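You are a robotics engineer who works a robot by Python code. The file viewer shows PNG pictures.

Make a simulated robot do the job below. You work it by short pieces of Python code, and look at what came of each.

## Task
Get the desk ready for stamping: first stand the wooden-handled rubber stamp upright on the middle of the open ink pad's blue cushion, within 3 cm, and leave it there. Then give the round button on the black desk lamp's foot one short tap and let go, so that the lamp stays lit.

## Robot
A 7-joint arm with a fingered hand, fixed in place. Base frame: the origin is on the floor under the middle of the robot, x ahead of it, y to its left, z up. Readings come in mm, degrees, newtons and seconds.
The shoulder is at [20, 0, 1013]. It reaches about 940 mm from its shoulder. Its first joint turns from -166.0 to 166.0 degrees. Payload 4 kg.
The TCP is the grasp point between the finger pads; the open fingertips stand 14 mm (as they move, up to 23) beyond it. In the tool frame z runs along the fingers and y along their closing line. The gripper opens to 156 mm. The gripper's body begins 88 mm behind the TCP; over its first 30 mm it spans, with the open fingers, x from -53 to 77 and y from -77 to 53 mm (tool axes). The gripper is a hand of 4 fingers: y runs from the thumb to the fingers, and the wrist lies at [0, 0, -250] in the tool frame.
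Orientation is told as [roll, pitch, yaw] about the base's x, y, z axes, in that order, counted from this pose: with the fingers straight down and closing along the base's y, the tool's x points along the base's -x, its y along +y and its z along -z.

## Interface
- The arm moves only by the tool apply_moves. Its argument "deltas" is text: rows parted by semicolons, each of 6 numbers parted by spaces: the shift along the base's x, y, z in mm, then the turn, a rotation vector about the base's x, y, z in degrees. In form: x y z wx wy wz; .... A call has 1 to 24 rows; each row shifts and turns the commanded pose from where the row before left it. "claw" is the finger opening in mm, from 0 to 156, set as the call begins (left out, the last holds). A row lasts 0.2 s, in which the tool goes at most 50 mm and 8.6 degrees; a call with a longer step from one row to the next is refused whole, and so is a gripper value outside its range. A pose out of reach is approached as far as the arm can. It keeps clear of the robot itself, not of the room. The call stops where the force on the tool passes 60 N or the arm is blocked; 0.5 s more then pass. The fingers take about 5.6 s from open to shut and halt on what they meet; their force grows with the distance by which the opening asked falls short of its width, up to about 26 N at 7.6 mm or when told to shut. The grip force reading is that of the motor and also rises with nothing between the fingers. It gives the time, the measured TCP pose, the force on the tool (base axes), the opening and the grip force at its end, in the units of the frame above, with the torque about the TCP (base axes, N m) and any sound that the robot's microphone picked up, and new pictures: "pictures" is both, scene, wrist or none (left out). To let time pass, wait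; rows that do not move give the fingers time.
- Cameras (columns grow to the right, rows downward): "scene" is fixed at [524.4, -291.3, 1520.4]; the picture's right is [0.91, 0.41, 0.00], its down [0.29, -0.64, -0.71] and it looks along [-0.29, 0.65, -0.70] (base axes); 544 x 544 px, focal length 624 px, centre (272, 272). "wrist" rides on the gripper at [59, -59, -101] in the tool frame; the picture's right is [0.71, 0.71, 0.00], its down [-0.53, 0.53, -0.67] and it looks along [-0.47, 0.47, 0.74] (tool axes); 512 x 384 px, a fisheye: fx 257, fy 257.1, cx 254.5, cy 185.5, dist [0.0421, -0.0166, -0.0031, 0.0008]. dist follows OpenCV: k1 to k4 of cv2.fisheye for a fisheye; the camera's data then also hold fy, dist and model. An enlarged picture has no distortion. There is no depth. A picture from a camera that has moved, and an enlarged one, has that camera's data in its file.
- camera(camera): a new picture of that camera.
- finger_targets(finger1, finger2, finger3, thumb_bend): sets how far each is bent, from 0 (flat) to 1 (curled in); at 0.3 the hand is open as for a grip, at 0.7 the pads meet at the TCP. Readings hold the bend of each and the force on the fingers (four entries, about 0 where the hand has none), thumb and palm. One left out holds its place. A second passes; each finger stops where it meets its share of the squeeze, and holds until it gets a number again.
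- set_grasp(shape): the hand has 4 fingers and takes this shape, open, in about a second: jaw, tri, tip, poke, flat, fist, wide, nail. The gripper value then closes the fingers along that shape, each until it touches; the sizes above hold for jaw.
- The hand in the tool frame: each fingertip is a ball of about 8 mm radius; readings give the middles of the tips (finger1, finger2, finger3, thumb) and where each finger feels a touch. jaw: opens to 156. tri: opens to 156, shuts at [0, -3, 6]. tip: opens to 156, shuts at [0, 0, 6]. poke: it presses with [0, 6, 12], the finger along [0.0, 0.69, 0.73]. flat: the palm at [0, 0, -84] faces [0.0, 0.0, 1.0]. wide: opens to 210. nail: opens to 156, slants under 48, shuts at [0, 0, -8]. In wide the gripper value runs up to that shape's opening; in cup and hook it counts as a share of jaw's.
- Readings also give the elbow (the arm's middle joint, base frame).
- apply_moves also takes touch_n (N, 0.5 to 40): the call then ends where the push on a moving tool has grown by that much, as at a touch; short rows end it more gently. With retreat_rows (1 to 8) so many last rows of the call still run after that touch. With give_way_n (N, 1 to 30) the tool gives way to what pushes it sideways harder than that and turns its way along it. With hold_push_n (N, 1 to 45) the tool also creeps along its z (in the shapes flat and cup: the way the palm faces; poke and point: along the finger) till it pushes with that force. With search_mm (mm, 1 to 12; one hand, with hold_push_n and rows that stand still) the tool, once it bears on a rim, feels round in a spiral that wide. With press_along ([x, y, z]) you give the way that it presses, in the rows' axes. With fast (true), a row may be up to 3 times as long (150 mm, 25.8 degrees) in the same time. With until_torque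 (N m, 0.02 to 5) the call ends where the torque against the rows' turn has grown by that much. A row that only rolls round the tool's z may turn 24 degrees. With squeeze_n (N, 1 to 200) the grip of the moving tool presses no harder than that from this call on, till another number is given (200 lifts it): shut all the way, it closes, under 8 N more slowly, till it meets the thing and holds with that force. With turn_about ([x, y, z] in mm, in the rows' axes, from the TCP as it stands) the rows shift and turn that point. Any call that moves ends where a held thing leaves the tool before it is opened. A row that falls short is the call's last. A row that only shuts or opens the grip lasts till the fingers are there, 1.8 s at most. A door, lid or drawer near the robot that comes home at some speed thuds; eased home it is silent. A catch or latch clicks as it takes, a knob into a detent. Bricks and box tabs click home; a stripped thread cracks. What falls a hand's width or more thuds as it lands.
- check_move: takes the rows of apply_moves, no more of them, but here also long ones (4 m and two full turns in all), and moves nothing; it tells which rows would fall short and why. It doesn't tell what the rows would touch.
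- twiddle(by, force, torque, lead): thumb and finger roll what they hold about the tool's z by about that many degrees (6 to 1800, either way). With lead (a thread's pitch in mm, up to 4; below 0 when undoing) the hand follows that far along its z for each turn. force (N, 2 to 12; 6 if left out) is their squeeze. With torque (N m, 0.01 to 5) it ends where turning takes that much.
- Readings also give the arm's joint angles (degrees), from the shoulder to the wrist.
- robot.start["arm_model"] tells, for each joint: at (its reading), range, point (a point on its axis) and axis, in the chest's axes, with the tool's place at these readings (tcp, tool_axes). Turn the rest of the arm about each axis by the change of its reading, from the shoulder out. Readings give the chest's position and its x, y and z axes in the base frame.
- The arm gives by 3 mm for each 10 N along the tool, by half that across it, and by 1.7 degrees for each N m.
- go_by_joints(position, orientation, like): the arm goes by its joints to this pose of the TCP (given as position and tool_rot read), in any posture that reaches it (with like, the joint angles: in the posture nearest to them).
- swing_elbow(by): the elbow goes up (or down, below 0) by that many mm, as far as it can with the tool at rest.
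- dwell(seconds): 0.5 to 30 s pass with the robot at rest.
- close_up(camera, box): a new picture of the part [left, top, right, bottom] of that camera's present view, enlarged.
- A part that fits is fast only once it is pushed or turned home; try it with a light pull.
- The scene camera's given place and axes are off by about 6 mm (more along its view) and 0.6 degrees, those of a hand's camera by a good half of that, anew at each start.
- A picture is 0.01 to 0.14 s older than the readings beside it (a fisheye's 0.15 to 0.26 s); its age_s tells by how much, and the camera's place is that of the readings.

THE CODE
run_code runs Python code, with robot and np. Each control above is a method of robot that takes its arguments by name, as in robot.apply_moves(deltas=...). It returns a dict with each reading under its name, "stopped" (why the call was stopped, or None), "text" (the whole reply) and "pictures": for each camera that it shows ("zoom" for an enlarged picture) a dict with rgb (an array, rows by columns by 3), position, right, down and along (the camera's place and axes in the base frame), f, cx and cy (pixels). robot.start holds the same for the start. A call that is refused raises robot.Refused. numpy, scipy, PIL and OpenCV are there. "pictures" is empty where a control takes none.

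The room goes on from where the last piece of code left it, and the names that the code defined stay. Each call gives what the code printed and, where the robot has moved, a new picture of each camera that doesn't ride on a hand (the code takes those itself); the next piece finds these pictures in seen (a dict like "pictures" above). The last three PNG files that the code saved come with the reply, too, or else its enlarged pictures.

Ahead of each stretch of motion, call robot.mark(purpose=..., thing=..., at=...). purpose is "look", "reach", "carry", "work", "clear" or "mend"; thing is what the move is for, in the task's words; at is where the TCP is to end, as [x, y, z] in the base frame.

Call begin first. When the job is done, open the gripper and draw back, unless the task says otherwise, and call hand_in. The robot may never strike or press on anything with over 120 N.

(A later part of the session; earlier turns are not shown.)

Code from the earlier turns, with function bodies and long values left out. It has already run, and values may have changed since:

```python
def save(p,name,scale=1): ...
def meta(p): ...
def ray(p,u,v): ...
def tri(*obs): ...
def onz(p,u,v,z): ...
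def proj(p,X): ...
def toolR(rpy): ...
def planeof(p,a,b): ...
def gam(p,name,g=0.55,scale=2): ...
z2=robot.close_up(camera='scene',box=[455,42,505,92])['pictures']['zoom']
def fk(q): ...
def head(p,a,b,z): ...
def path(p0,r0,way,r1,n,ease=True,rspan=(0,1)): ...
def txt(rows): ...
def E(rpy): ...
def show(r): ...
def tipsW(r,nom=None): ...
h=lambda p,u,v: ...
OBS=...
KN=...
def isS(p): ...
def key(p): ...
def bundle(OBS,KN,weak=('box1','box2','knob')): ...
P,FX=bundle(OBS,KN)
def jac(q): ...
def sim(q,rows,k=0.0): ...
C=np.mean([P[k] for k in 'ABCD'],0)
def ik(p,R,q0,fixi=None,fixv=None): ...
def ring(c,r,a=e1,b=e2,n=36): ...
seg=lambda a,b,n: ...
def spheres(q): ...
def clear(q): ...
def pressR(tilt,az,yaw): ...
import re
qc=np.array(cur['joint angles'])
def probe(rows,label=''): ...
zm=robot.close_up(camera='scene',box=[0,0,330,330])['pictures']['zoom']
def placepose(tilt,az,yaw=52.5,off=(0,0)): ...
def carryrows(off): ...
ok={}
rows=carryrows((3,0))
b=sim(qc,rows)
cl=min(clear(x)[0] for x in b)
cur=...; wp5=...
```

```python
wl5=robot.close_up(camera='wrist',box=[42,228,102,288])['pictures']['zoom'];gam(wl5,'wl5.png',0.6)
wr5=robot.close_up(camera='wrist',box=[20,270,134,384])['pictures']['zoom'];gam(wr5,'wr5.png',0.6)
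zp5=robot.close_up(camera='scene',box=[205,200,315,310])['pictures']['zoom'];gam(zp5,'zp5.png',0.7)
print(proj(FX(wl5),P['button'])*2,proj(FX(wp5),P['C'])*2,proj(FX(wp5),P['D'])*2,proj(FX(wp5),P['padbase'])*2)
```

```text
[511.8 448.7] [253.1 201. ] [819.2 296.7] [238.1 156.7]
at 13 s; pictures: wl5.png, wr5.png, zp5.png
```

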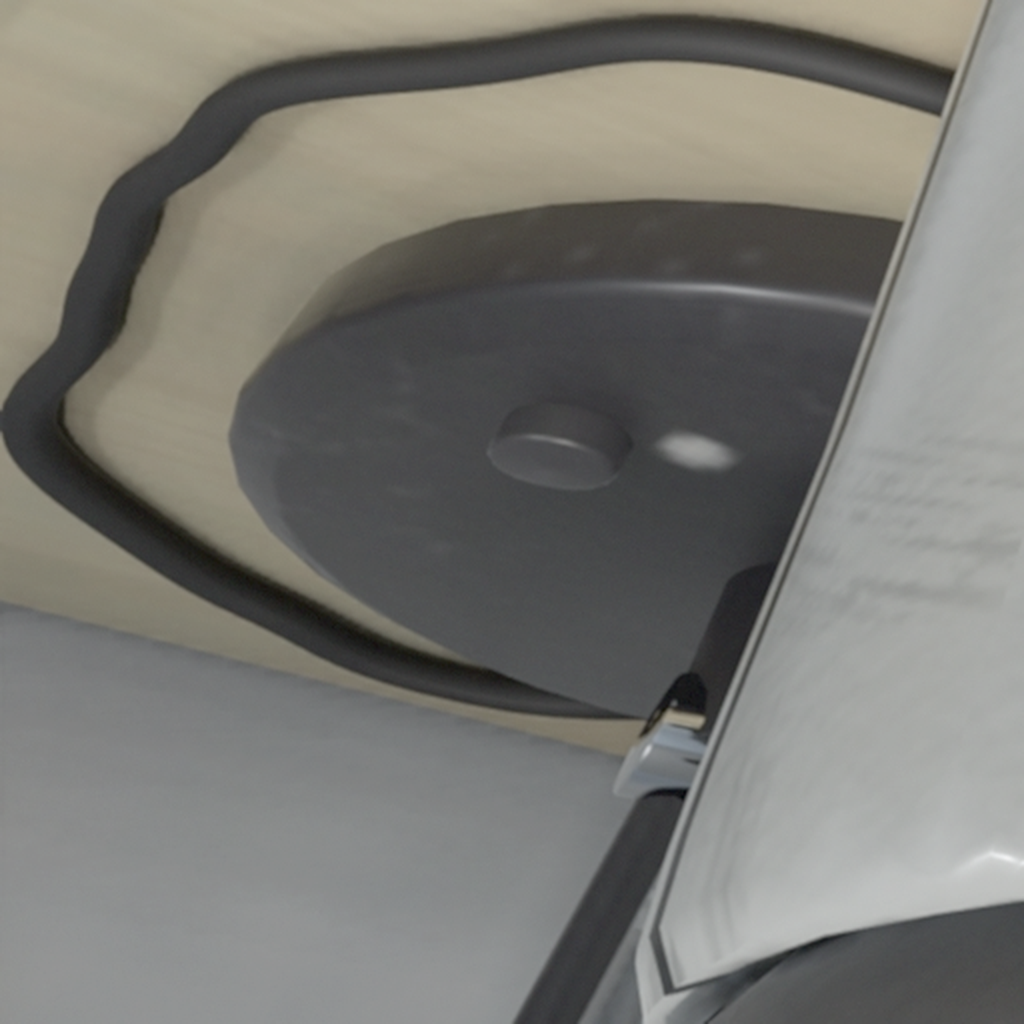

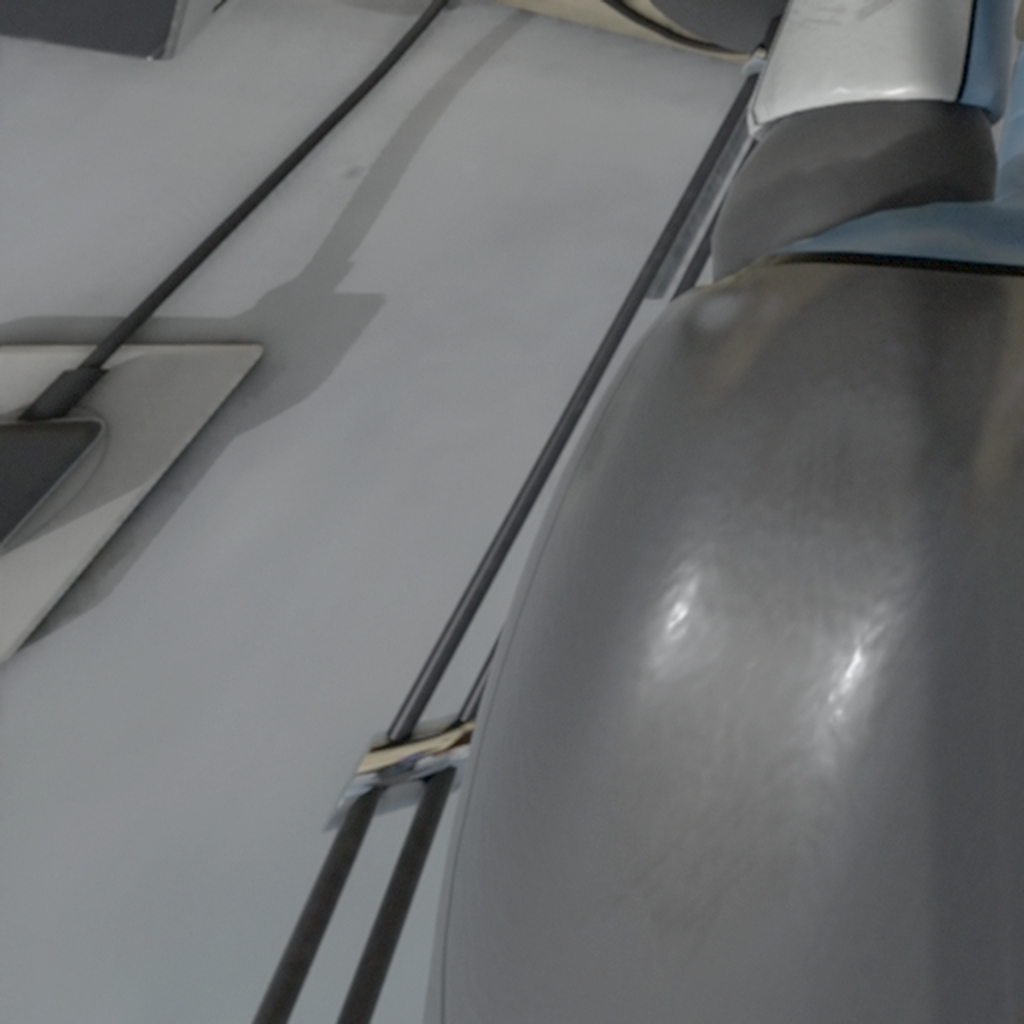

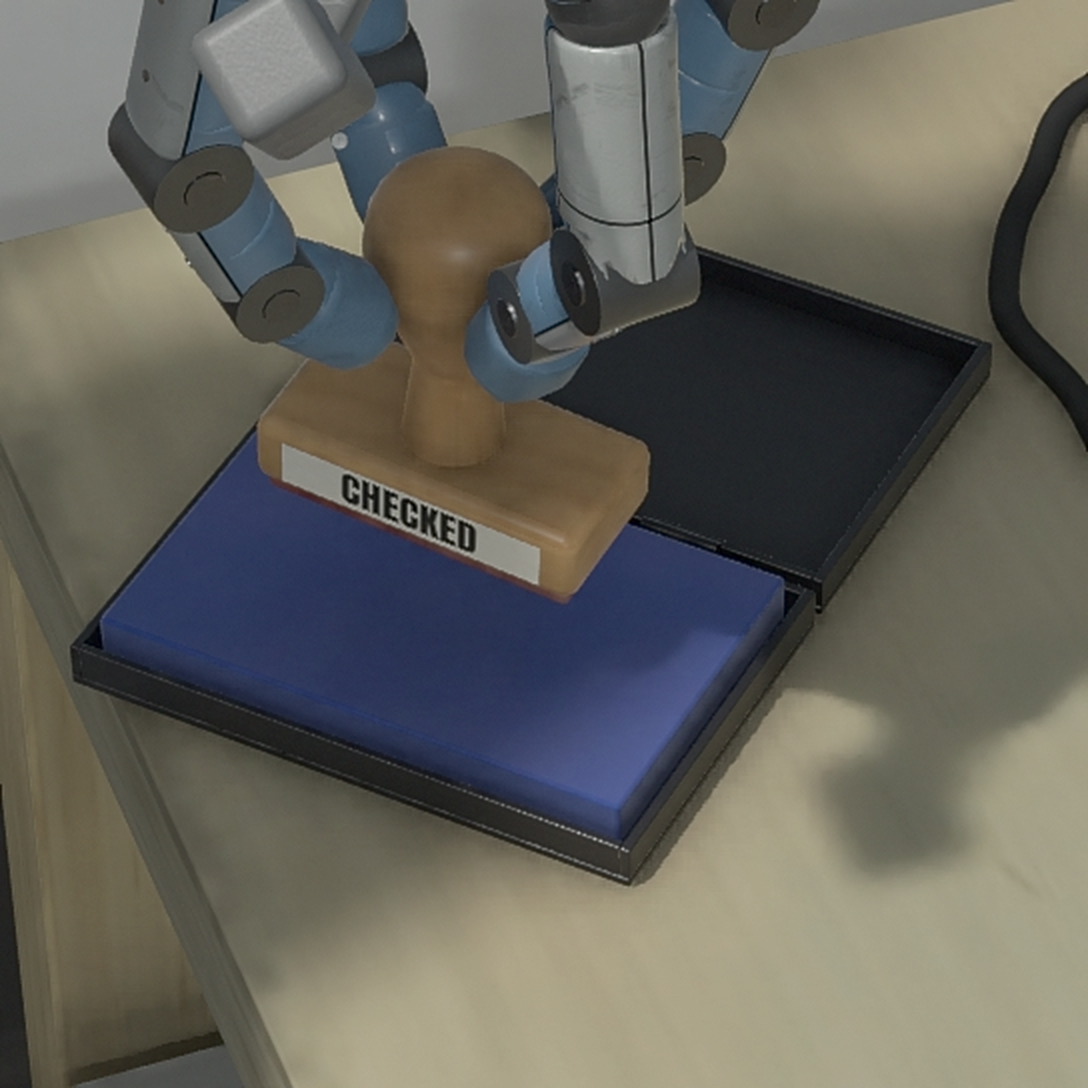

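```python
OBS['C'].append(h(wp5,267,232));OBS['D'].append(h(wp5,818,322));OBS['padbase'].append(h(wp5,255,179))
OBS['button'].append(h(wl5,553,462));OBS['spot'].append(h(wl5,696,452))
OBS['labC5']=[h(zp5,281,443),h(wp5,684,480)];OBS['labD5']=[h(zp5,540,547),h(wp5,377,427)]
P,FX=bundle(OBS,KN)
C=np.mean([P[k] for k in 'ABCD'],0);print('C',C)
print('lamp elbow',tri(h(FX(z2),560,520),h(FX(wr5),413,765)))
Rc=E(cur['tool_rot']);print('stamp foot',np.array(cur['position'])-Rc.apply([0,0,61]))
for tilt in (0,1,1.5,2,2.5,3):
    o=[]
    for ox in (2,-2,-6):
        p,Rr=placepose(tilt,-10,off=(ox,0))
        rows=path(cur['position'],Rc,[p+[0,0,4]],Rr,4)
        o.append('every' in robot.check_move(deltas=txt(rows)+'; 0 0 -5 0 0 0; 0 0 -5 0 0 0')['text'])
    print(tilt,o)
```

```text
cost 22.25930593113327 scene [5.68, 4.46, -14.18, -0.04, 0.06, 0.15] wrist [0.73, -2.38, -2.21, 0.03, -0.19, 0.15]
A [127.7 432.3 781.5] [1.  1.3 1.6]
B [229.4 427.8 781.4] [0.9 1.3 1.6]
C [226.3 364.2 781. ] [0.8 1.1 1.5]
D [125.2 368.6 781.9] [0.9 1.1 1.6]
lid1 [128.4 511.2 776.6] [1.1 1.6 1.8]
lid2 [237.3 505.9 776.4] [1.  1.5 1.7]
padbase [230.3 360.7 767.9] [0.8 1.1 1.5]
button [440.4 646.8 791.6] [1.3 2.  2.2]
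spot [425.  651.7 787.4] [1.3 2.1 2.2]
knob [494.9  89.  828.2] [1.2 1.5 2.3]
labC [465.7  91.5 779.9] [0.8 1.1 1.9]
labD [506.9  62.8 779.9] [0.9 1.1 2.1]
traytip [569.8 242.6 831.3] [1.1 1.9 2.3]
box1 [341.  238.2 781.3] [1.4 1.7 2.5]
box2 [389.8 289.  785.1] [1.5 1.8 2.5]
labC5 [156.4 380.9 824.9] [1.3 1.9 2.5]
labD5 [205.7 378.6 821.6] [0.9 1.4 1.9]
C [177.2 398.2 781.4]
lamp elbow (array([ 448.8,  735.7, 1042. ]), [0.4, 0.4])
stamp foot [183.3 395.8 806.8]
0 [False, False, False]
1 [False, False, False]
1.5 [False, False, False]
2 [False, False, False]
2.5 [False, False, False]
3 [False, False, False]
at 13 s; pictures: scene
```

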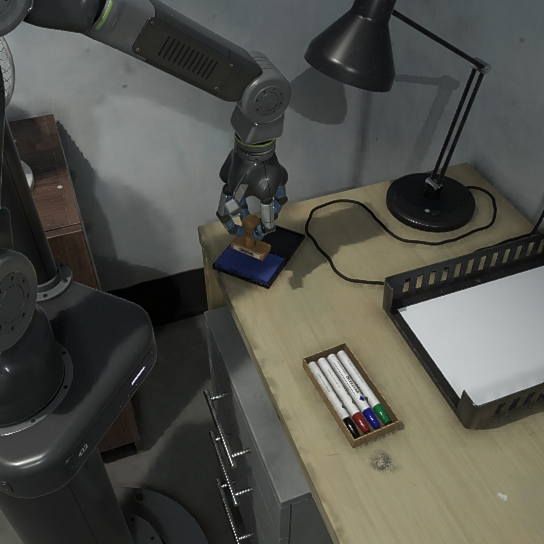

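```python
def chk(rows): return robot.check_move(deltas=rows if isinstance(rows,str) else txt(rows))['text'].split('\n')[0]
print(chk(rows))
print('zero',chk('0 0 0 0 0 0'))
for d in ([0,0,-5,0,0,0],[0.5,0,-5,0,0,0],[-0.5,0.3,-5,0,0,0],[0,0,-5,0,0.1,0],[0,0,-5,0,-0.2,0],[0,0,5,0,0,0],[5,-5,0,0,0,0]):
    print(d,chk([d]*6))
print(chk('0 0 -13 0 0 0; 0 0 -13 0 0 0'))
```

```text
every row is in reach
zero every row is in reach
[0, 0, -5, 0, 0, 0] every row is in reach
[0.5, 0, -5, 0, 0, 0] every row is in reach
[-0.5, 0.3, -5, 0, 0, 0] every row is in reach
[0, 0, -5, 0, 0.1, 0] every row is in reach
[0, 0, -5, 0, -0.2, 0] every row is in reach
[0, 0, 5, 0, 0, 0] every row is in reach
[5, -5, 0, 0, 0, 0] every row is in reach
every row is in reach
at 13 s; pictures: scene
```

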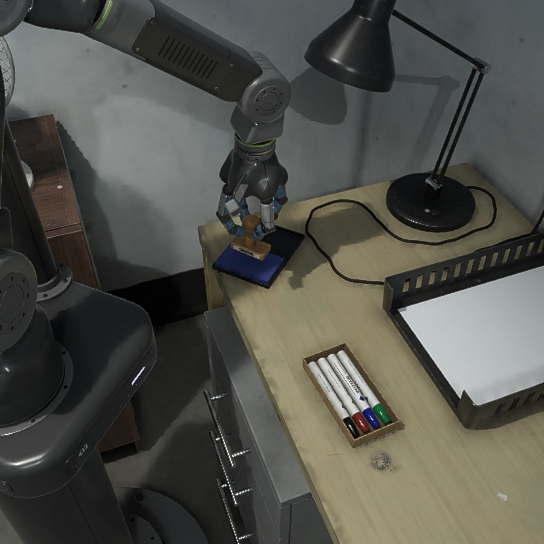

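```python
for tilt in (0,1.5,2.5,3.5):
    for ox in (5,2,-2):
        p,Rr=placepose(tilt,-15,off=(ox,-1))
        rows=path(cur['position'],Rc,[p+[0,0,4]],Rr,4)
        print(tilt,ox,rows.sum(0),chk(txt(rows)+'; 0 0 -5 0 0 0; 0 0 -5 0 0 0'))
```

```text
0 5 [ -5.    2.9 -19.3  -1.4  -3.7  -0.1] would fall short: row 3, 4 (row 3: the arm would meet the robot's body; short by 5.0 mm and 1.0 degrees; another posture of the arm reaches the last pose)
0 2 [ -8.    2.9 -19.3  -1.4  -3.7  -0.1] would fall short: row 3, 4 (row 3: the arm would meet the robot's body; short by 6.0 mm and 1.0 degrees; another posture of the arm reaches the last pose)
0 -2 [-12.    2.9 -19.3  -1.4  -3.7  -0.1] would fall short: row 3, 4 (row 3: the arm would meet the robot's body; short by 6.0 mm and 1.0 degrees; another posture of the arm reaches the last pose)
1.5 5 [ -3.4   2.5 -19.3  -1.1  -2.2  -0.1] would fall short: row 4 (row 4: the arm would meet the robot's body; short by 3.0 mm and 0.0 degrees; another posture of the arm reaches the last pose)
1.5 2 [ -6.4   2.5 -19.3  -1.1  -2.2  -0.1] would fall short: row 4, 6 (row 4: the arm would meet the robot's body; short by 4.0 mm and 0.0 degrees; another posture of the arm reaches the last pose)
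1.5 -2 [-10.4   2.5 -19.3  -1.1  -2.2  -0.1] would fall short: row 4, 6 (row 4: the arm would meet the robot's body; short by 5.0 mm and 0.0 degrees; another posture of the arm reaches the last pose)
2.5 5 [ -2.4   2.2 -19.3  -0.8  -1.3  -0.1] would fall short: row 6 (row 6: the arm would meet the robot's body; short by 4.0 mm and 0.0 degrees; another posture of the arm reaches the last pose)
2.5 2 [ -5.4   2.2 -19.3  -0.8  -1.3  -0.1] would fall short: row 6 (row 6: the arm would meet the robot's body; short by 5.0 mm and 0.0 degrees; another posture of the arm reaches the last pose)
2.5 -2 [ -9.4   2.2 -19.3  -0.8  -1.3  -0.1] would fall short: row 6 (row 6: the arm would meet the robot's body; short by 4.0 mm and 0.0 degrees; another posture of the arm reaches the last pose)
3.5 5 [ -1.3   1.9 -19.4  -0.5  -0.3  -0.1] every row is in reach
3.5 2 [ -4.3   1.9 -19.4  -0.5  -0.3  -0.1] would fall short: row 6 (row 6: the arm would meet the robot's body; short by 4.0 mm and 0.0 degrees; another posture of the arm reaches the last pose)
3.5 -2 [ -8.3   1.9 -19.4  -0.5  -0.3  -0.1] would fall short: row 6 (row 6: the arm would meet the robot's body; short by 4.0 mm and 0.0 degrees; another posture of the arm reaches the last pose)
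at 13 s; pictures: scene
```

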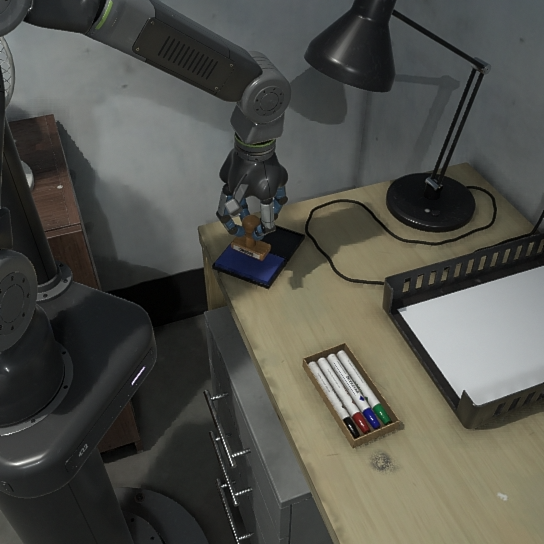

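```python
rows=[[-0.15,0.15,-5,0,-0.16,0]]*6
t=chk(rows);print(t)
if 'every' not in t: rows=[[0,0,-5,0,-0.2,0]]*6
robot.mark(purpose='carry',thing='wooden-handled rubber stamp',at=[186,395,844])
cur=robot.apply_moves(deltas=txt(rows),touch_n=2.5);show(cur);r6=cur
zp6=robot.close_up(camera='scene',box=[205,200,315,310])['pictures']['zoom'];gam(zp6,'zp6.png',0.7)
wp6=robot.close_up(camera='wrist',box=[145,30,365,250])['pictures']['zoom'];gam(wp6,'wp6.png',0.7)
```

```text
every row is in reach
{'stopped': "stopped in row 6: the force on the tool changed by as much as was asked; the commanded pose now lies on the row's line, as far along as the tool got", 'clock': 15.2, 'position': [186.8, 395.2, 845.1], 'tool_rot': [3.0, 0.5, 52.7], 'force': [-0.2, -0.3, -0.7], 'wrist_torque': [-0.01, -0.02, 0.03], 'gripper_width': 23.8, 'finger_force': 12.2, 'shape': 'jaw', 'bend': [0.68, 0.66, 0.66, 0.65], 'finger forces': [7.3, 8.9, 9.1, 0.0, 6.1, 0.1], 'fingertips': [[14.6, -1.5, 3.9], [1.8, 16.6, 5.0], [-17.3, -0.7, 4.7], [0.0, -15.0, 3.9]], 'touch': [[9.1, 0.1, 1.8], [1.1, 11.5, 3.8], [-11.7, 0.1, 2.8], [-0.7, -8.4, 2.3]], 'joint angles': [83.6, -20.6, 145.1, 115.0, -160.6, -49.5, 87.8], 'elbow': [27.3, 144.6, 1306.9], "joints allow a turn about the tool's z of": [0.0, -260.0], 'stopped in row 6': "the force on the tool changed by as much as was asked; the commanded pose now lies on the row's line, as far along as the tool got"}
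at 15 s; pictures: scene, zp6.png, wp6.png
```

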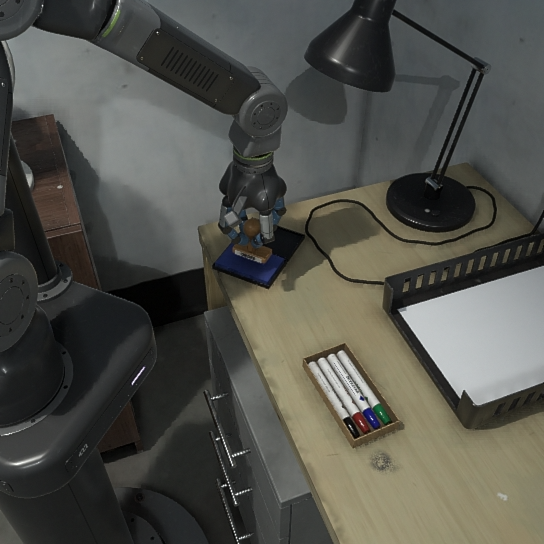

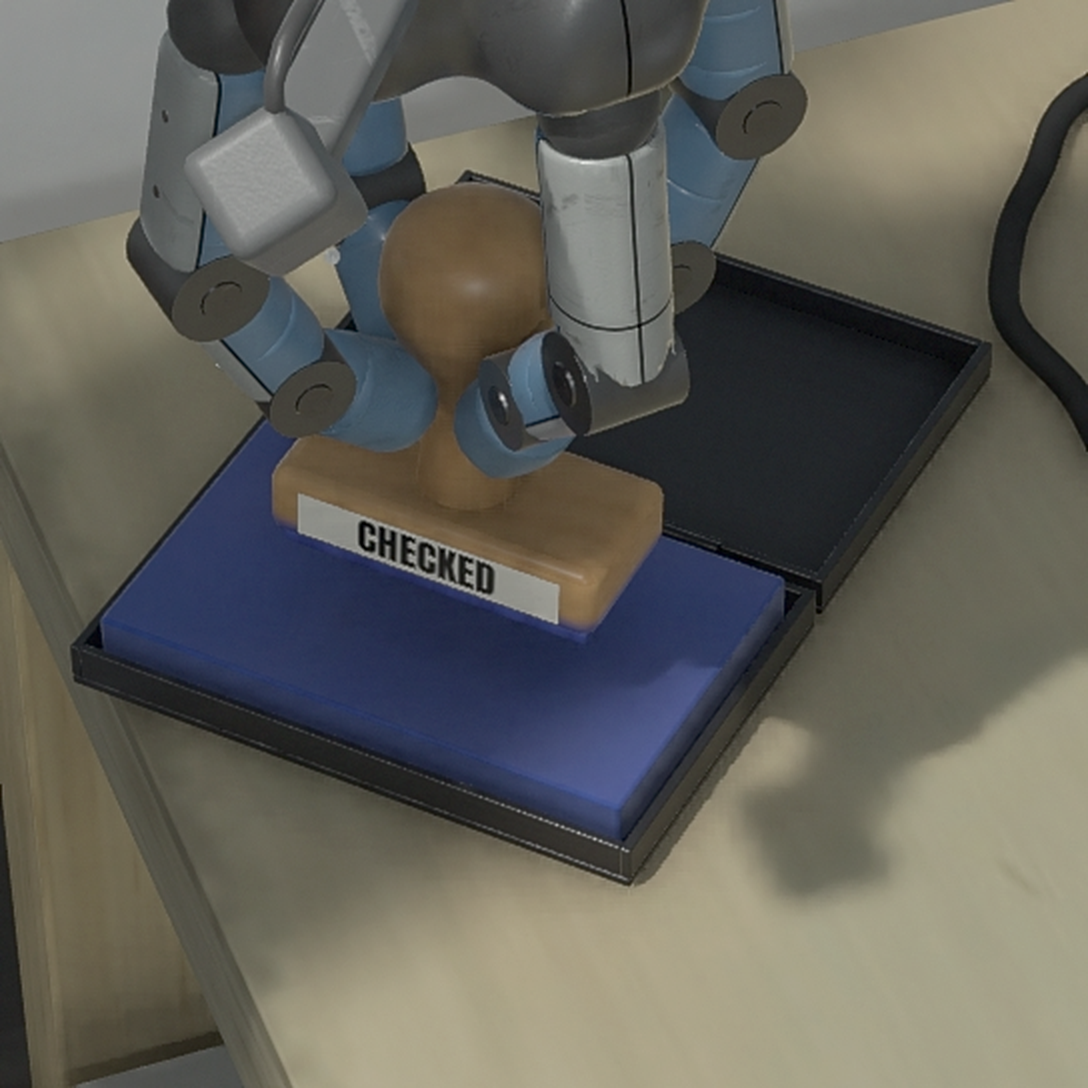

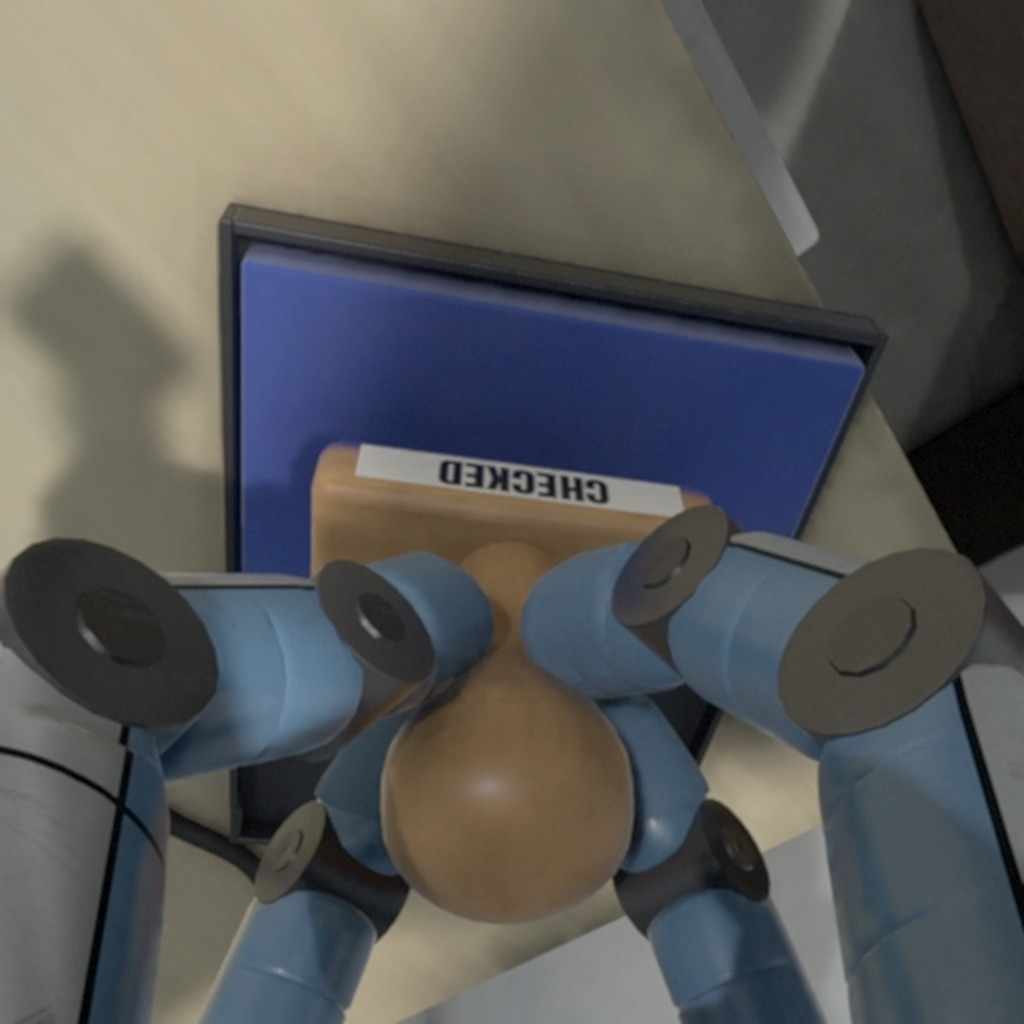

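```python
OBS['C'].append(h(wp6,242,261));OBS['D'].append(h(wp6,865,367));OBS['padbase'].append(h(wp6,230,203))
OBS['labC6']=[h(zp6,298,493),h(wp6,684,518)];OBS['labD6']=[h(zp6,559,586),h(wp6,355,474)]
P,FX=bundle(OBS,KN)
for n_ in ('','5','6'): print(np.linalg.norm(P['labC'+n_]-P['labD'+n_]))
```

```text
cost 28.272858963796423 scene [6.23, 3.8, -13.95, -0.08, 0.03, 0.16] wrist [0.5, -2.47, -1.8, -0.0, -0.17, 0.13]
A [128.2 431.4 782.1] [0.9 1.3 1.6]
B [229.7 427.1 781.9] [0.9 1.2 1.5]
C [226.8 363.5 781.6] [0.8 1.  1.4]
D [125.6 367.8 783. ] [0.8 1.  1.5]
lid1 [128.9 510.  777.4] [1.  1.5 1.7]
lid2 [237.5 504.9 777. ] [0.9 1.4 1.7]
padbase [230.7 359.8 768.5] [0.8 1.  1.5]
button [440.4 645.9 791.9] [1.3 2.  2.2]
spot [425.  650.7 787.7] [1.3 2.  2.2]
knob [494.9  88.9 828.4] [1.2 1.5 2.3]
labC [465.8  91.4 780.3] [0.8 1.1 1.9]
labD [506.9  62.8 780.3] [0.9 1.1 2.1]
traytip [569.8 242.7 831.3] [1.1 1.9 2.3]
box1 [341.2 238.  781.7] [1.4 1.6 2.5]
box2 [389.9 288.6 785.5] [1.5 1.8 2.5]
labC5 [156.9 380.1 825.7] [1.2 1.9 2.5]
labD5 [206.  377.9 822.2] [0.8 1.4 1.8]
labC6 [157.5 383.3 811.7] [1.3 2.1 2.8]
labD6 [207.7 381.7 810.6] [0.9 1.4 1.9]
50.08405144484454
49.26926940428655
50.1976086995054
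at 15 s; pictures: none, as the robot has not moved
```

```python
rows=[[0,0,-d,0,0,0] for d in (5,4,3,2,1.5,1.5,1,1,1,1)]
t=chk(rows);print(t)
if 'every' in t:
    robot.mark(purpose='carry',thing='wooden-handled rubber stamp',at=[187,395,829])
    cur=robot.apply_moves(deltas=txt(rows),touch_n=2.5);show(cur);r7=cur
    zp7=robot.close_up(camera='scene',box=[205,200,315,310])['pictures']['zoom'];gam(zp7,'zp7.png',0.7)
    wp7=robot.close_up(camera='wrist',box=[145,30,365,250])['pictures']['zoom'];gam(wp7,'wp7.png',0.7)
```

```text
every row is in reach
{'stopped': "stopped in row 9: the arm was blocked (arm near the robot's body); the commanded pose is now the measured one", 'clock': 17.5, 'position': [185.3, 395.6, 832.6], 'tool_rot': [3.0, 0.5, 52.7], 'force': [0.0, 0.7, -0.4], 'wrist_torque': [0.01, -0.01, -0.02], 'gripper_width': 23.3, 'finger_force': 12.0, 'shape': 'jaw', 'bend': [0.68, 0.66, 0.66, 0.65], 'finger forces': [5.3, 11.0, 11.3, 0.1, 5.4, 0.0], 'fingertips': [[14.6, -0.4, 4.4], [0.1, 16.9, 4.7], [-17.3, -0.7, 4.7], [0.0, -15.0, 3.9]], 'touch': [[7.6, 0.7, 2.1], [0.1, 11.9, 3.0], [-13.6, -0.2, 3.1], [-0.7, -8.6, 1.6]], 'joint angles': [83.8, -22.2, 145.2, 115.3, -159.1, -48.0, 86.6], 'elbow': [24.1, 151.8, 1304.0], "joints allow a turn about the tool's z of": [0.0, -260.0], 'stops so far': 1, 'stopped in row 9': "the arm was blocked (arm near the robot's body); the commanded pose is now the measured one"}
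at 18 s; pictures: scene, zp7.png, wp7.png
```

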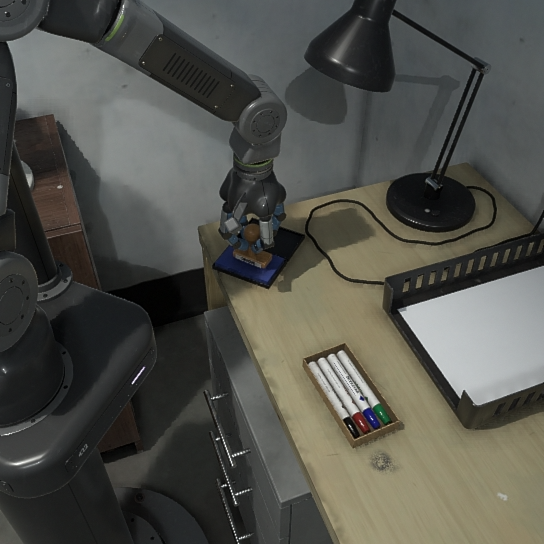

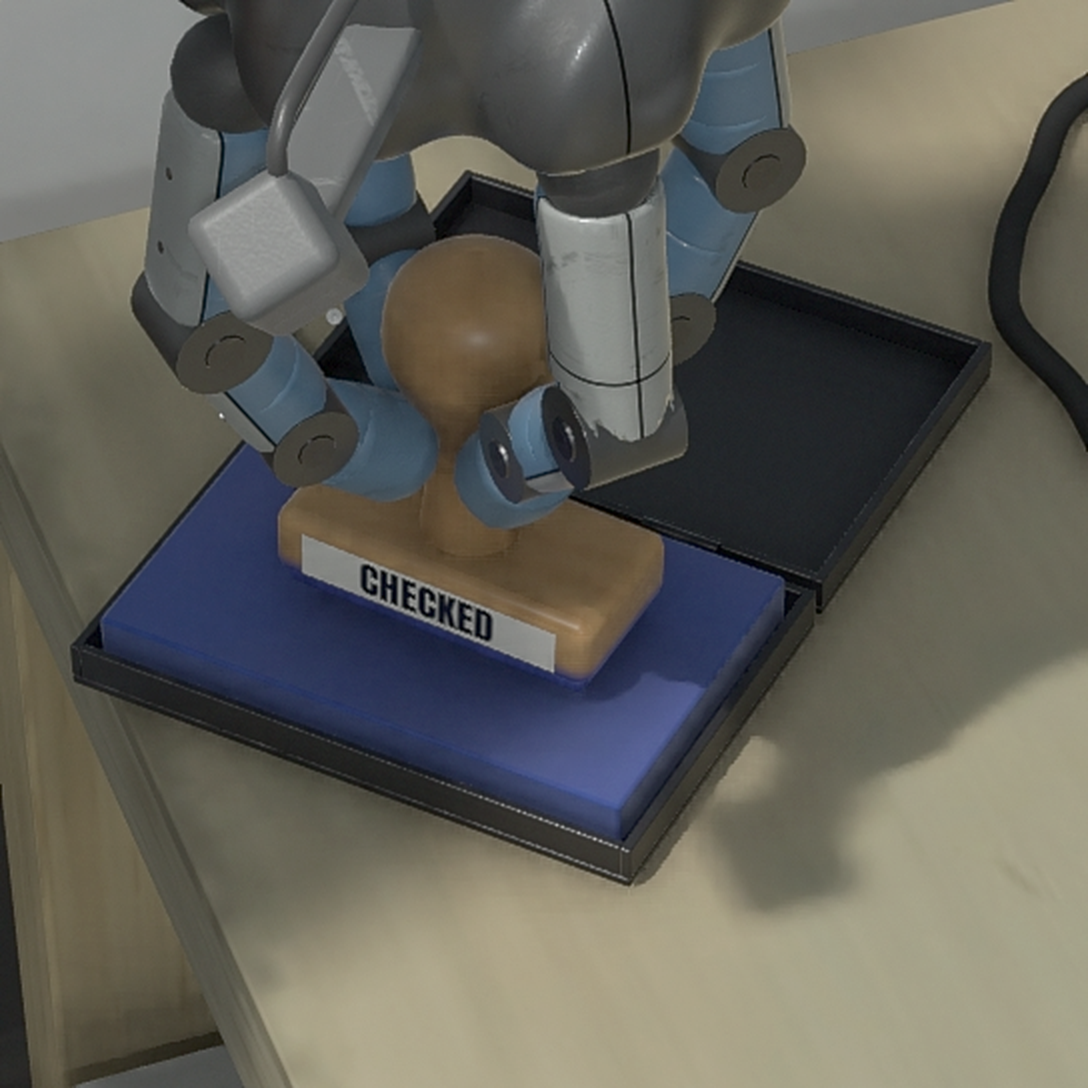

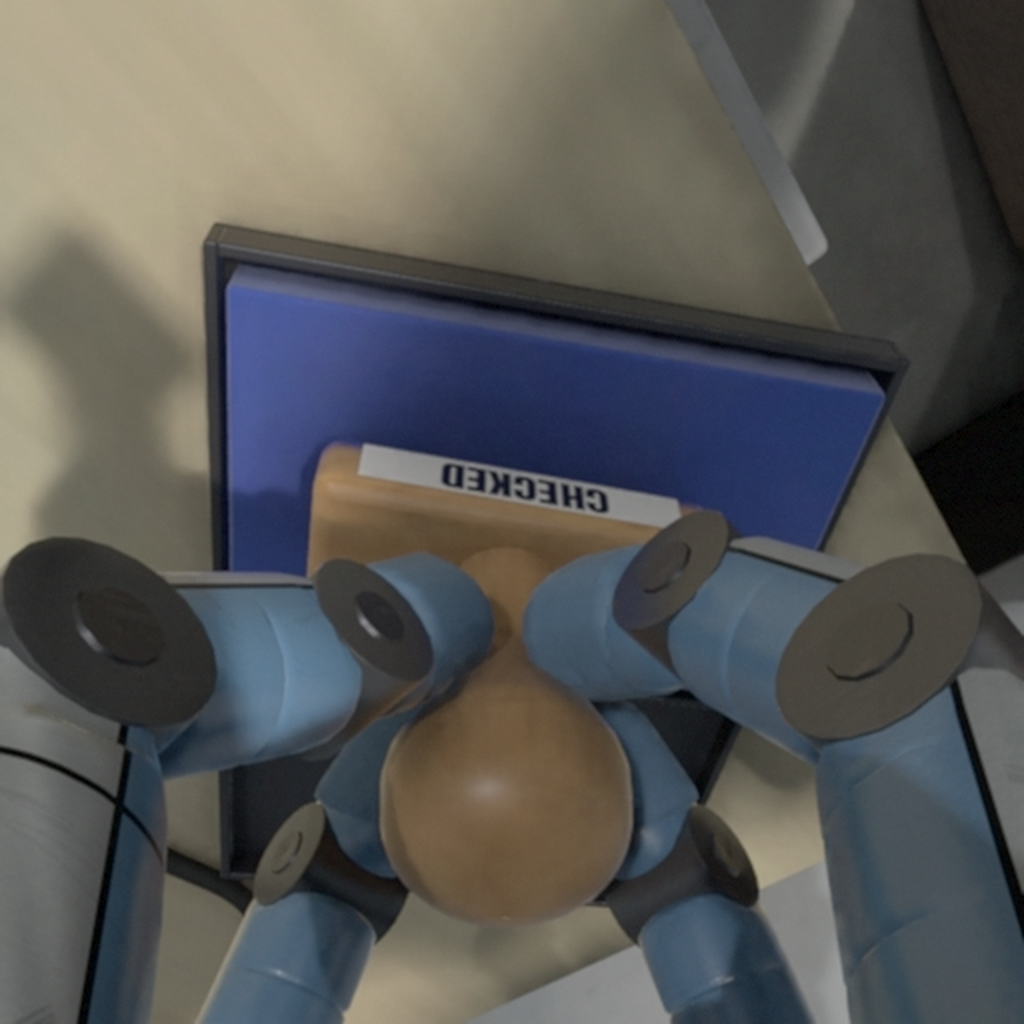

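```python
print(tri(h(FX(zp7),555,636),h(FX(wp7),358,474)))
rows=np.array([[0.6,-0.2,-2,0.1,0.25,0],[0.5,-0.2,-1.5,0.05,0.2,0],[0.3,0,-1.2,0,0.1,0],[0.2,0,-1,0,0.08,0],[0.1,0,-1,0,0.08,0]])
qc=np.array(cur['joint angles']);b=sim(qc,rows);print(b[-1],fk(qc)[2][3],fk(b[-1])[2][3],clear(b[-1]))
t=chk(rows);print(t)
if 'every' in t:
    robot.mark(purpose='carry',thing='wooden-handled rubber stamp',at=[187,395,828])
    cur=robot.apply_moves(deltas=txt(rows),touch_n=2.0);show(cur);r8=cur
    zp8=robot.close_up(camera='scene',box=[205,200,315,310])['pictures']['zoom'];gam(zp8,'zp8.png',0.7)
    wp8=robot.close_up(camera='wrist',box=[145,30,365,250])['pictures']['zoom'];gam(wp8,'wp8.png',0.7)
```

```text
(array([207.2, 381.3, 799.2]), [0.2, 0.2])
[  85.1  -23.1  145.9  115.3 -157.6  -47.6   84.9] [  24.   153.1 1302.5] [  26.7  157.7 1299.9] [51, 176, 188]
every row is in reach
{'stopped': "stopped in row 5: the arm was blocked (arm near the robot's body); the commanded pose is now the measured one", 'clock': 19.0, 'position': [187.6, 395.3, 827.8], 'tool_rot': [3.7, 0.7, 52.7], 'force': [0.6, -0.2, -1.1], 'wrist_torque': [-0.05, -0.01, 0.03], 'gripper_width': 22.5, 'finger_force': 8.6, 'shape': 'jaw', 'bend': [0.67, 0.69, 0.69, 0.65], 'finger forces': [3.4, 3.3, 3.9, 0.0, 3.0, 0.0], 'fingertips': [[15.6, 0.0, 3.7], [-3.3, 12.6, 3.1], [-13.9, 2.0, 3.1], [0.0, -15.0, 3.9]], 'touch': [[10.0, -0.2, 1.7], [-2.4, 7.8, 0.5], [-7.4, 2.3, 1.2], [0.1, -9.7, 2.4]], 'joint angles': [84.6, -22.8, 145.5, 115.5, -157.6, -47.7, 84.9], 'elbow': [30.6, 157.6, 1304.2], "joints allow a turn about the tool's z of": [0.0, -250.0], 'stops so far': 2, 'stopped in row 5': "the arm was blocked (arm near the robot's body); the commanded pose is now the measured one"}
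at 19 s; pictures: scene, zp8.png, wp8.png
```

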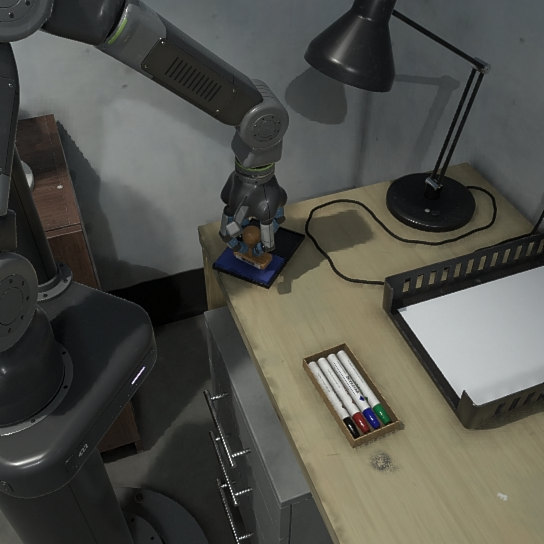

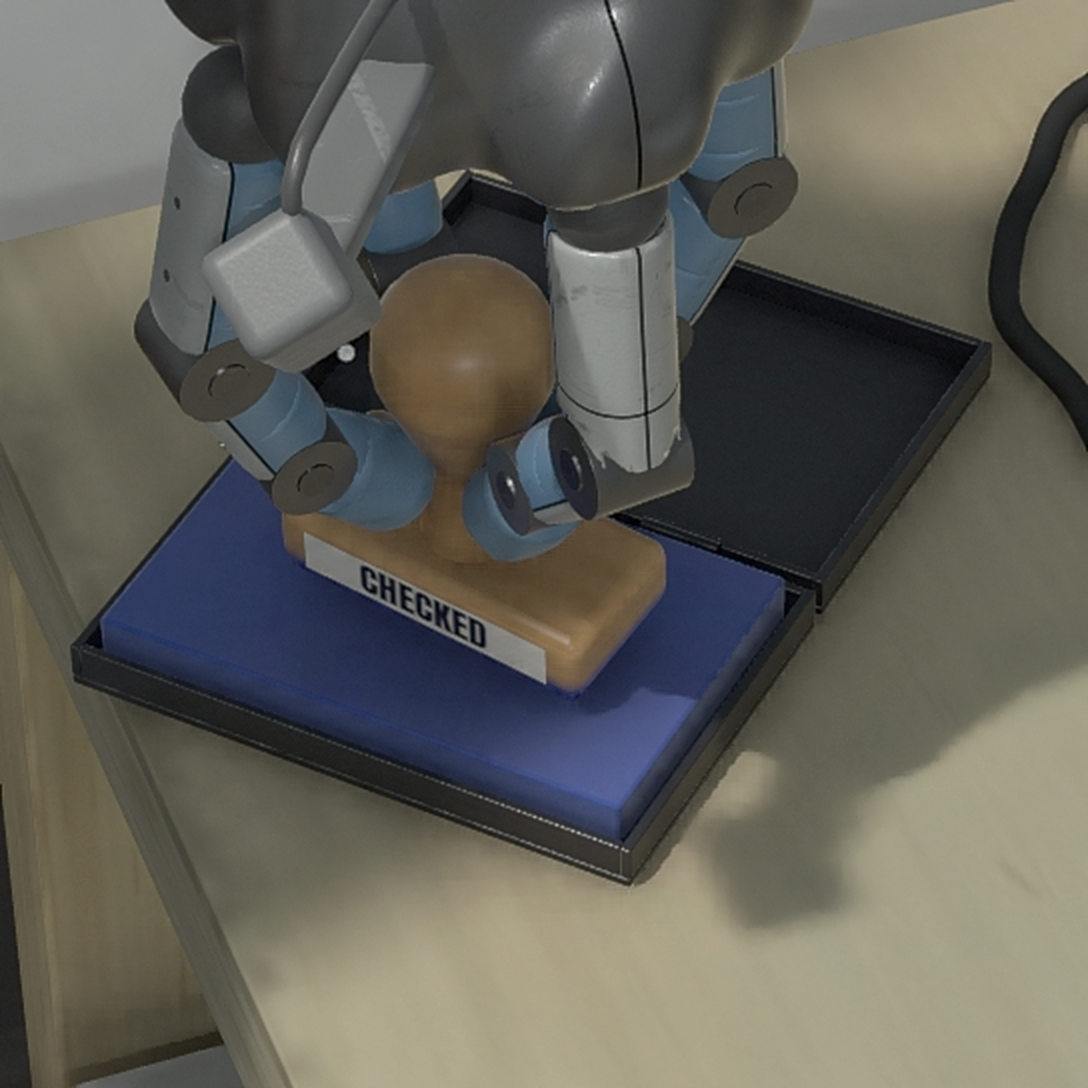

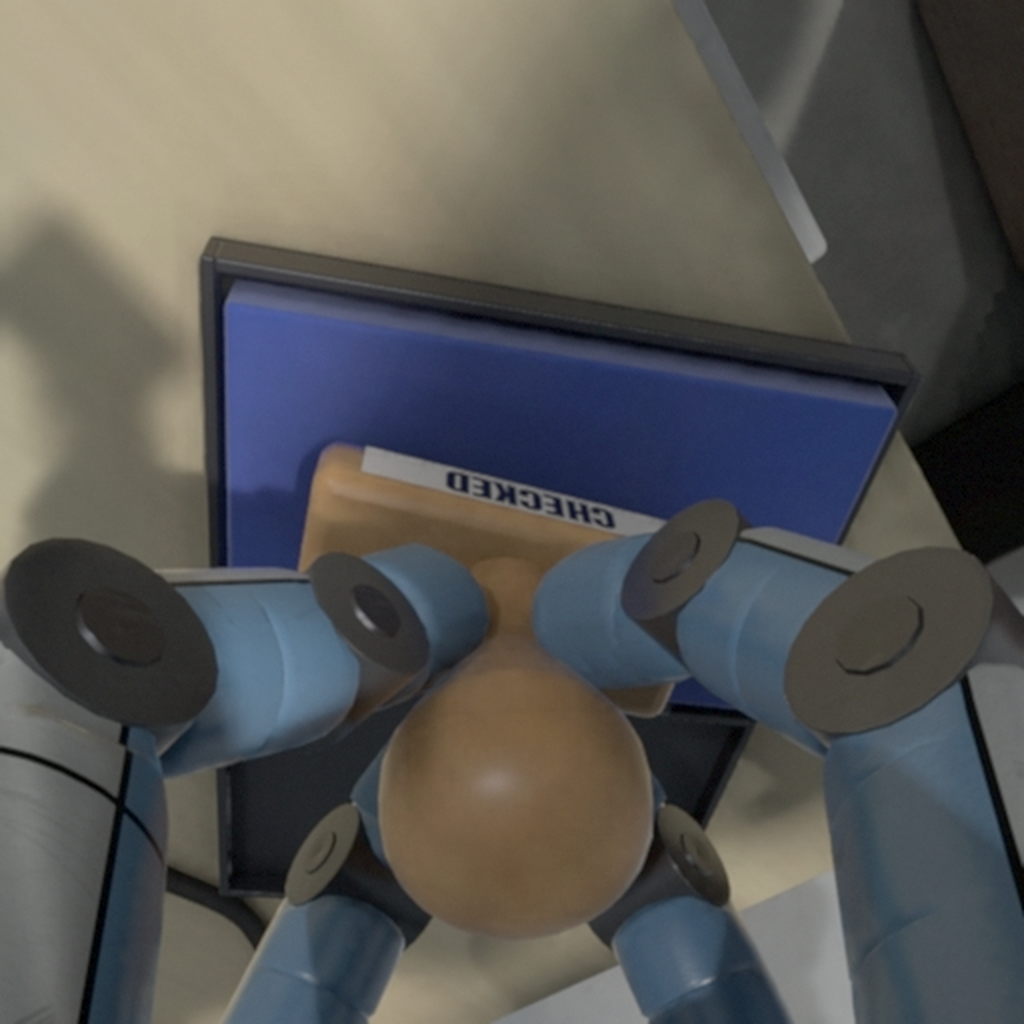

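```python
x=tri(h(FX(zp8),547,651),h(FX(wp8),361,470));print(x,onz(FX(zp8),304/2,532/2,x[0][2]),tri(h(FX(zp8),462,343),h(FX(wp8),516,800)))
if x[0][2]-794.5<4.5:
    robot.mark(purpose='clear',thing='wooden-handled rubber stamp',at=cur['position'])
    cur=robot.apply_moves(deltas='0 0 0 0 0 0',claw=62);show(cur);r9=cur
    zp9=robot.close_up(camera='scene',box=[205,200,315,310])['pictures']['zoom'];gam(zp9,'zp9.png',0.7)
    wp9=robot.close_up(camera='wrist',box=[145,30,365,250])['pictures']['zoom'];gam(wp9,'wp9.png',0.7)
```

```text
(array([208.3, 375.5, 801.2]), [0.1, 0.1]) [157.5 385.  801.2] (array([188.6, 385.8, 853.4]), [1.2, 1.2])
at 19 s; pictures: none, as the robot has not moved
```

```python
robot.mark(purpose='clear',thing='wooden-handled rubber stamp',at=cur['position'])
cur=robot.apply_moves(deltas='0 0 0 0 0 0',claw=58);show(cur);r9=cur
zp9=robot.close_up(camera='scene',box=[205,200,315,310])['pictures']['zoom'];gam(zp9,'zp9.png',0.7)
wp9=robot.close_up(camera='wrist',box=[145,30,365,250])['pictures']['zoom'];gam(wp9,'wp9.png',0.7)
```

```text
{'stopped': None, 'clock': 20.6, 'position': [187.6, 395.3, 828.0], 'tool_rot': [3.7, 0.7, 52.7], 'force': [-0.6, 0.2, 0.5], 'mean force': [-0.06, -0.15, -0.3], 'wrist_torque': [0.02, 0.03, 0.02], 'gripper_width': 57.4, 'finger_force': 0.0, 'shape': 'jaw', 'bend': [0.55, 0.55, 0.55, 0.55], 'finger forces': [0.0, 0.1, 0.1, 0.1, 0.1, 0.1], 'fingertips': [[36.5, -0.3, 6.4], [0.2, 35.9, 6.0], [-35.9, 0.5, 5.9], [0.2, -37.6, 5.6]], 'joint angles': [84.6, -22.8, 145.5, 115.5, -157.6, -47.7, 84.9], 'elbow': [30.6, 157.6, 1304.2], "joints allow a turn about the tool's z of": [0.0, -250.0], 'stops so far': 2}
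at 21 s; pictures: scene, zp9.png, wp9.png
```

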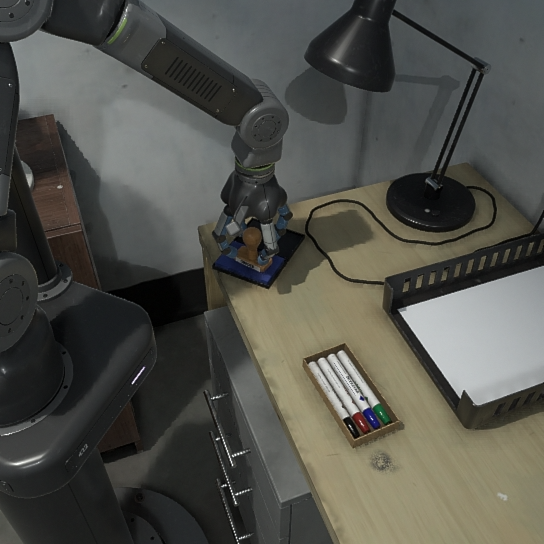

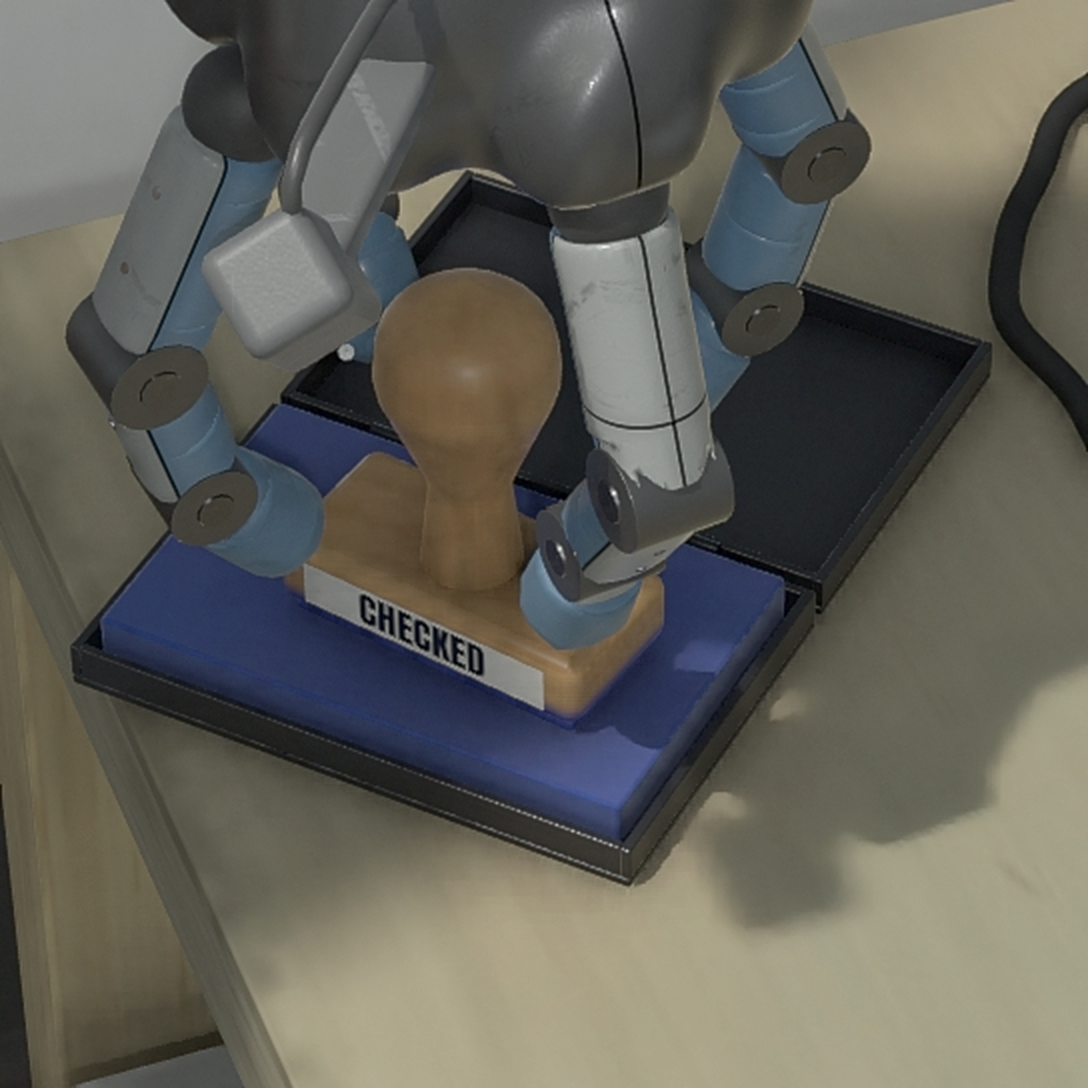

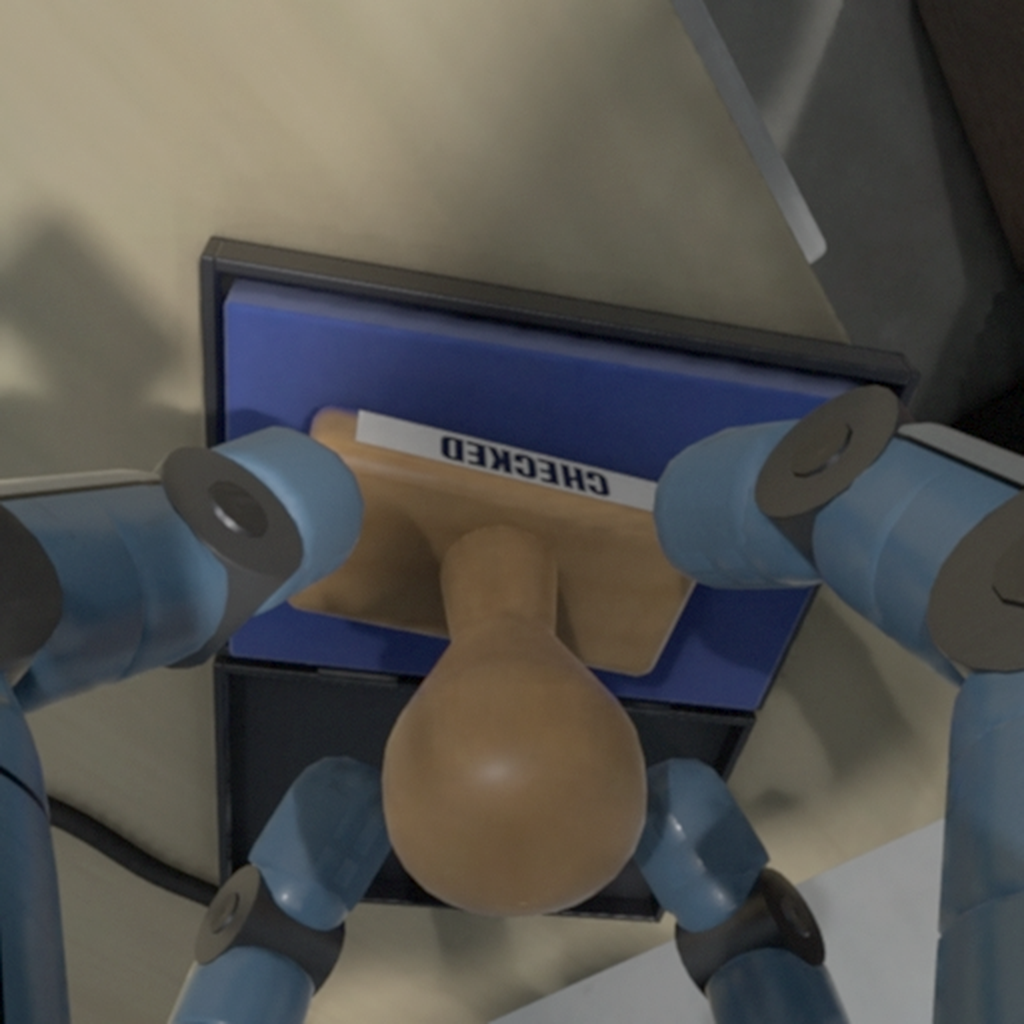

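```python
D9=tri(h(FX(zp9),544,675),h(FX(wp9),355,441))[0];C9=onz(FX(zp9),304/2,565/2,D9[2]);C=np.mean([P[k] for k in 'ABCD'],0)
d=(D9-C9)/np.linalg.norm(D9-C9);cen=(D9+C9)/2+np.array([-d[1],d[0],0])*14.5;print(D9,C9,np.linalg.norm(D9-C9),'centre',cen,'cushion',C,'off',np.linalg.norm((cen-C)[:2]))
qc=np.array(cur['joint angles']);p0=np.array(cur['position'])
for tilt,az in ((10,-50),(14,-55),(14,-70),(18,-60)):
    rows=path(p0,E(cur['tool_rot']),[(186,392,880),(188,392,905),(225,385,915)],pressR(tilt,az,58),8)
    b=sim(qc,rows);print(tilt,az,chk(rows),b[-1],[clear(x)[0] for x in b],[np.round(fk(x)[2][3][:2]).tolist() for x in b[::2]])
print(p0+np.cumsum(rows[:,:3],0))
```

```text
[209.2 372.6 798.6] [159.9 379.9 798.6] 49.87184174204985 centre [186.7 390.6 798.6] cushion [177.6 397.4 782.2] off 11.437963266829303
10 -50 every row is in reach [  89.   -12.5  142.2  112.6 -159.2  -56.7   74.8] [50, 47, 46, 47, 48, 48, 48, 48] [[26.0, 150.0], [28.0, 128.0], [32.0, 105.0], [38.0, 100.0]]
14 -55 every row is in reach [  90.9  -11.   142.6  114.8 -155.3  -54.7   70.4] [50, 48, 49, 50, 53, 55, 57, 58] [[26.0, 149.0], [30.0, 124.0], [35.0, 98.0], [41.0, 91.0]]
14 -70 every row is in reach [  88.4   -8.4  141.8  117.6 -158.   -49.9   72.8] [51, 51, 54, 58, 63, 66, 68, 69] [[26.0, 149.0], [28.0, 120.0], [33.0, 90.0], [39.0, 78.0]]
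18 -60 every row is in reach [  92.5   -9.2  142.8  117.5 -151.3  -52.1   65.8] [51, 50, 52, 56, 61, 65, 68, 70] [[27.0, 148.0], [31.0, 120.0], [37.0, 90.0], [43.0, 81.0]]
[[187.4 394.8 835.6]
 [187.2 394.1 847.9]
 [187.6 393.2 863.5]
 [189.9 392.1 880.5]
 [196.2 390.5 896.4]
 [207.  388.4 907.3]
 [217.9 386.3 912.7]
 [225.  385.  915. ]]
at 21 s; pictures: scene
```

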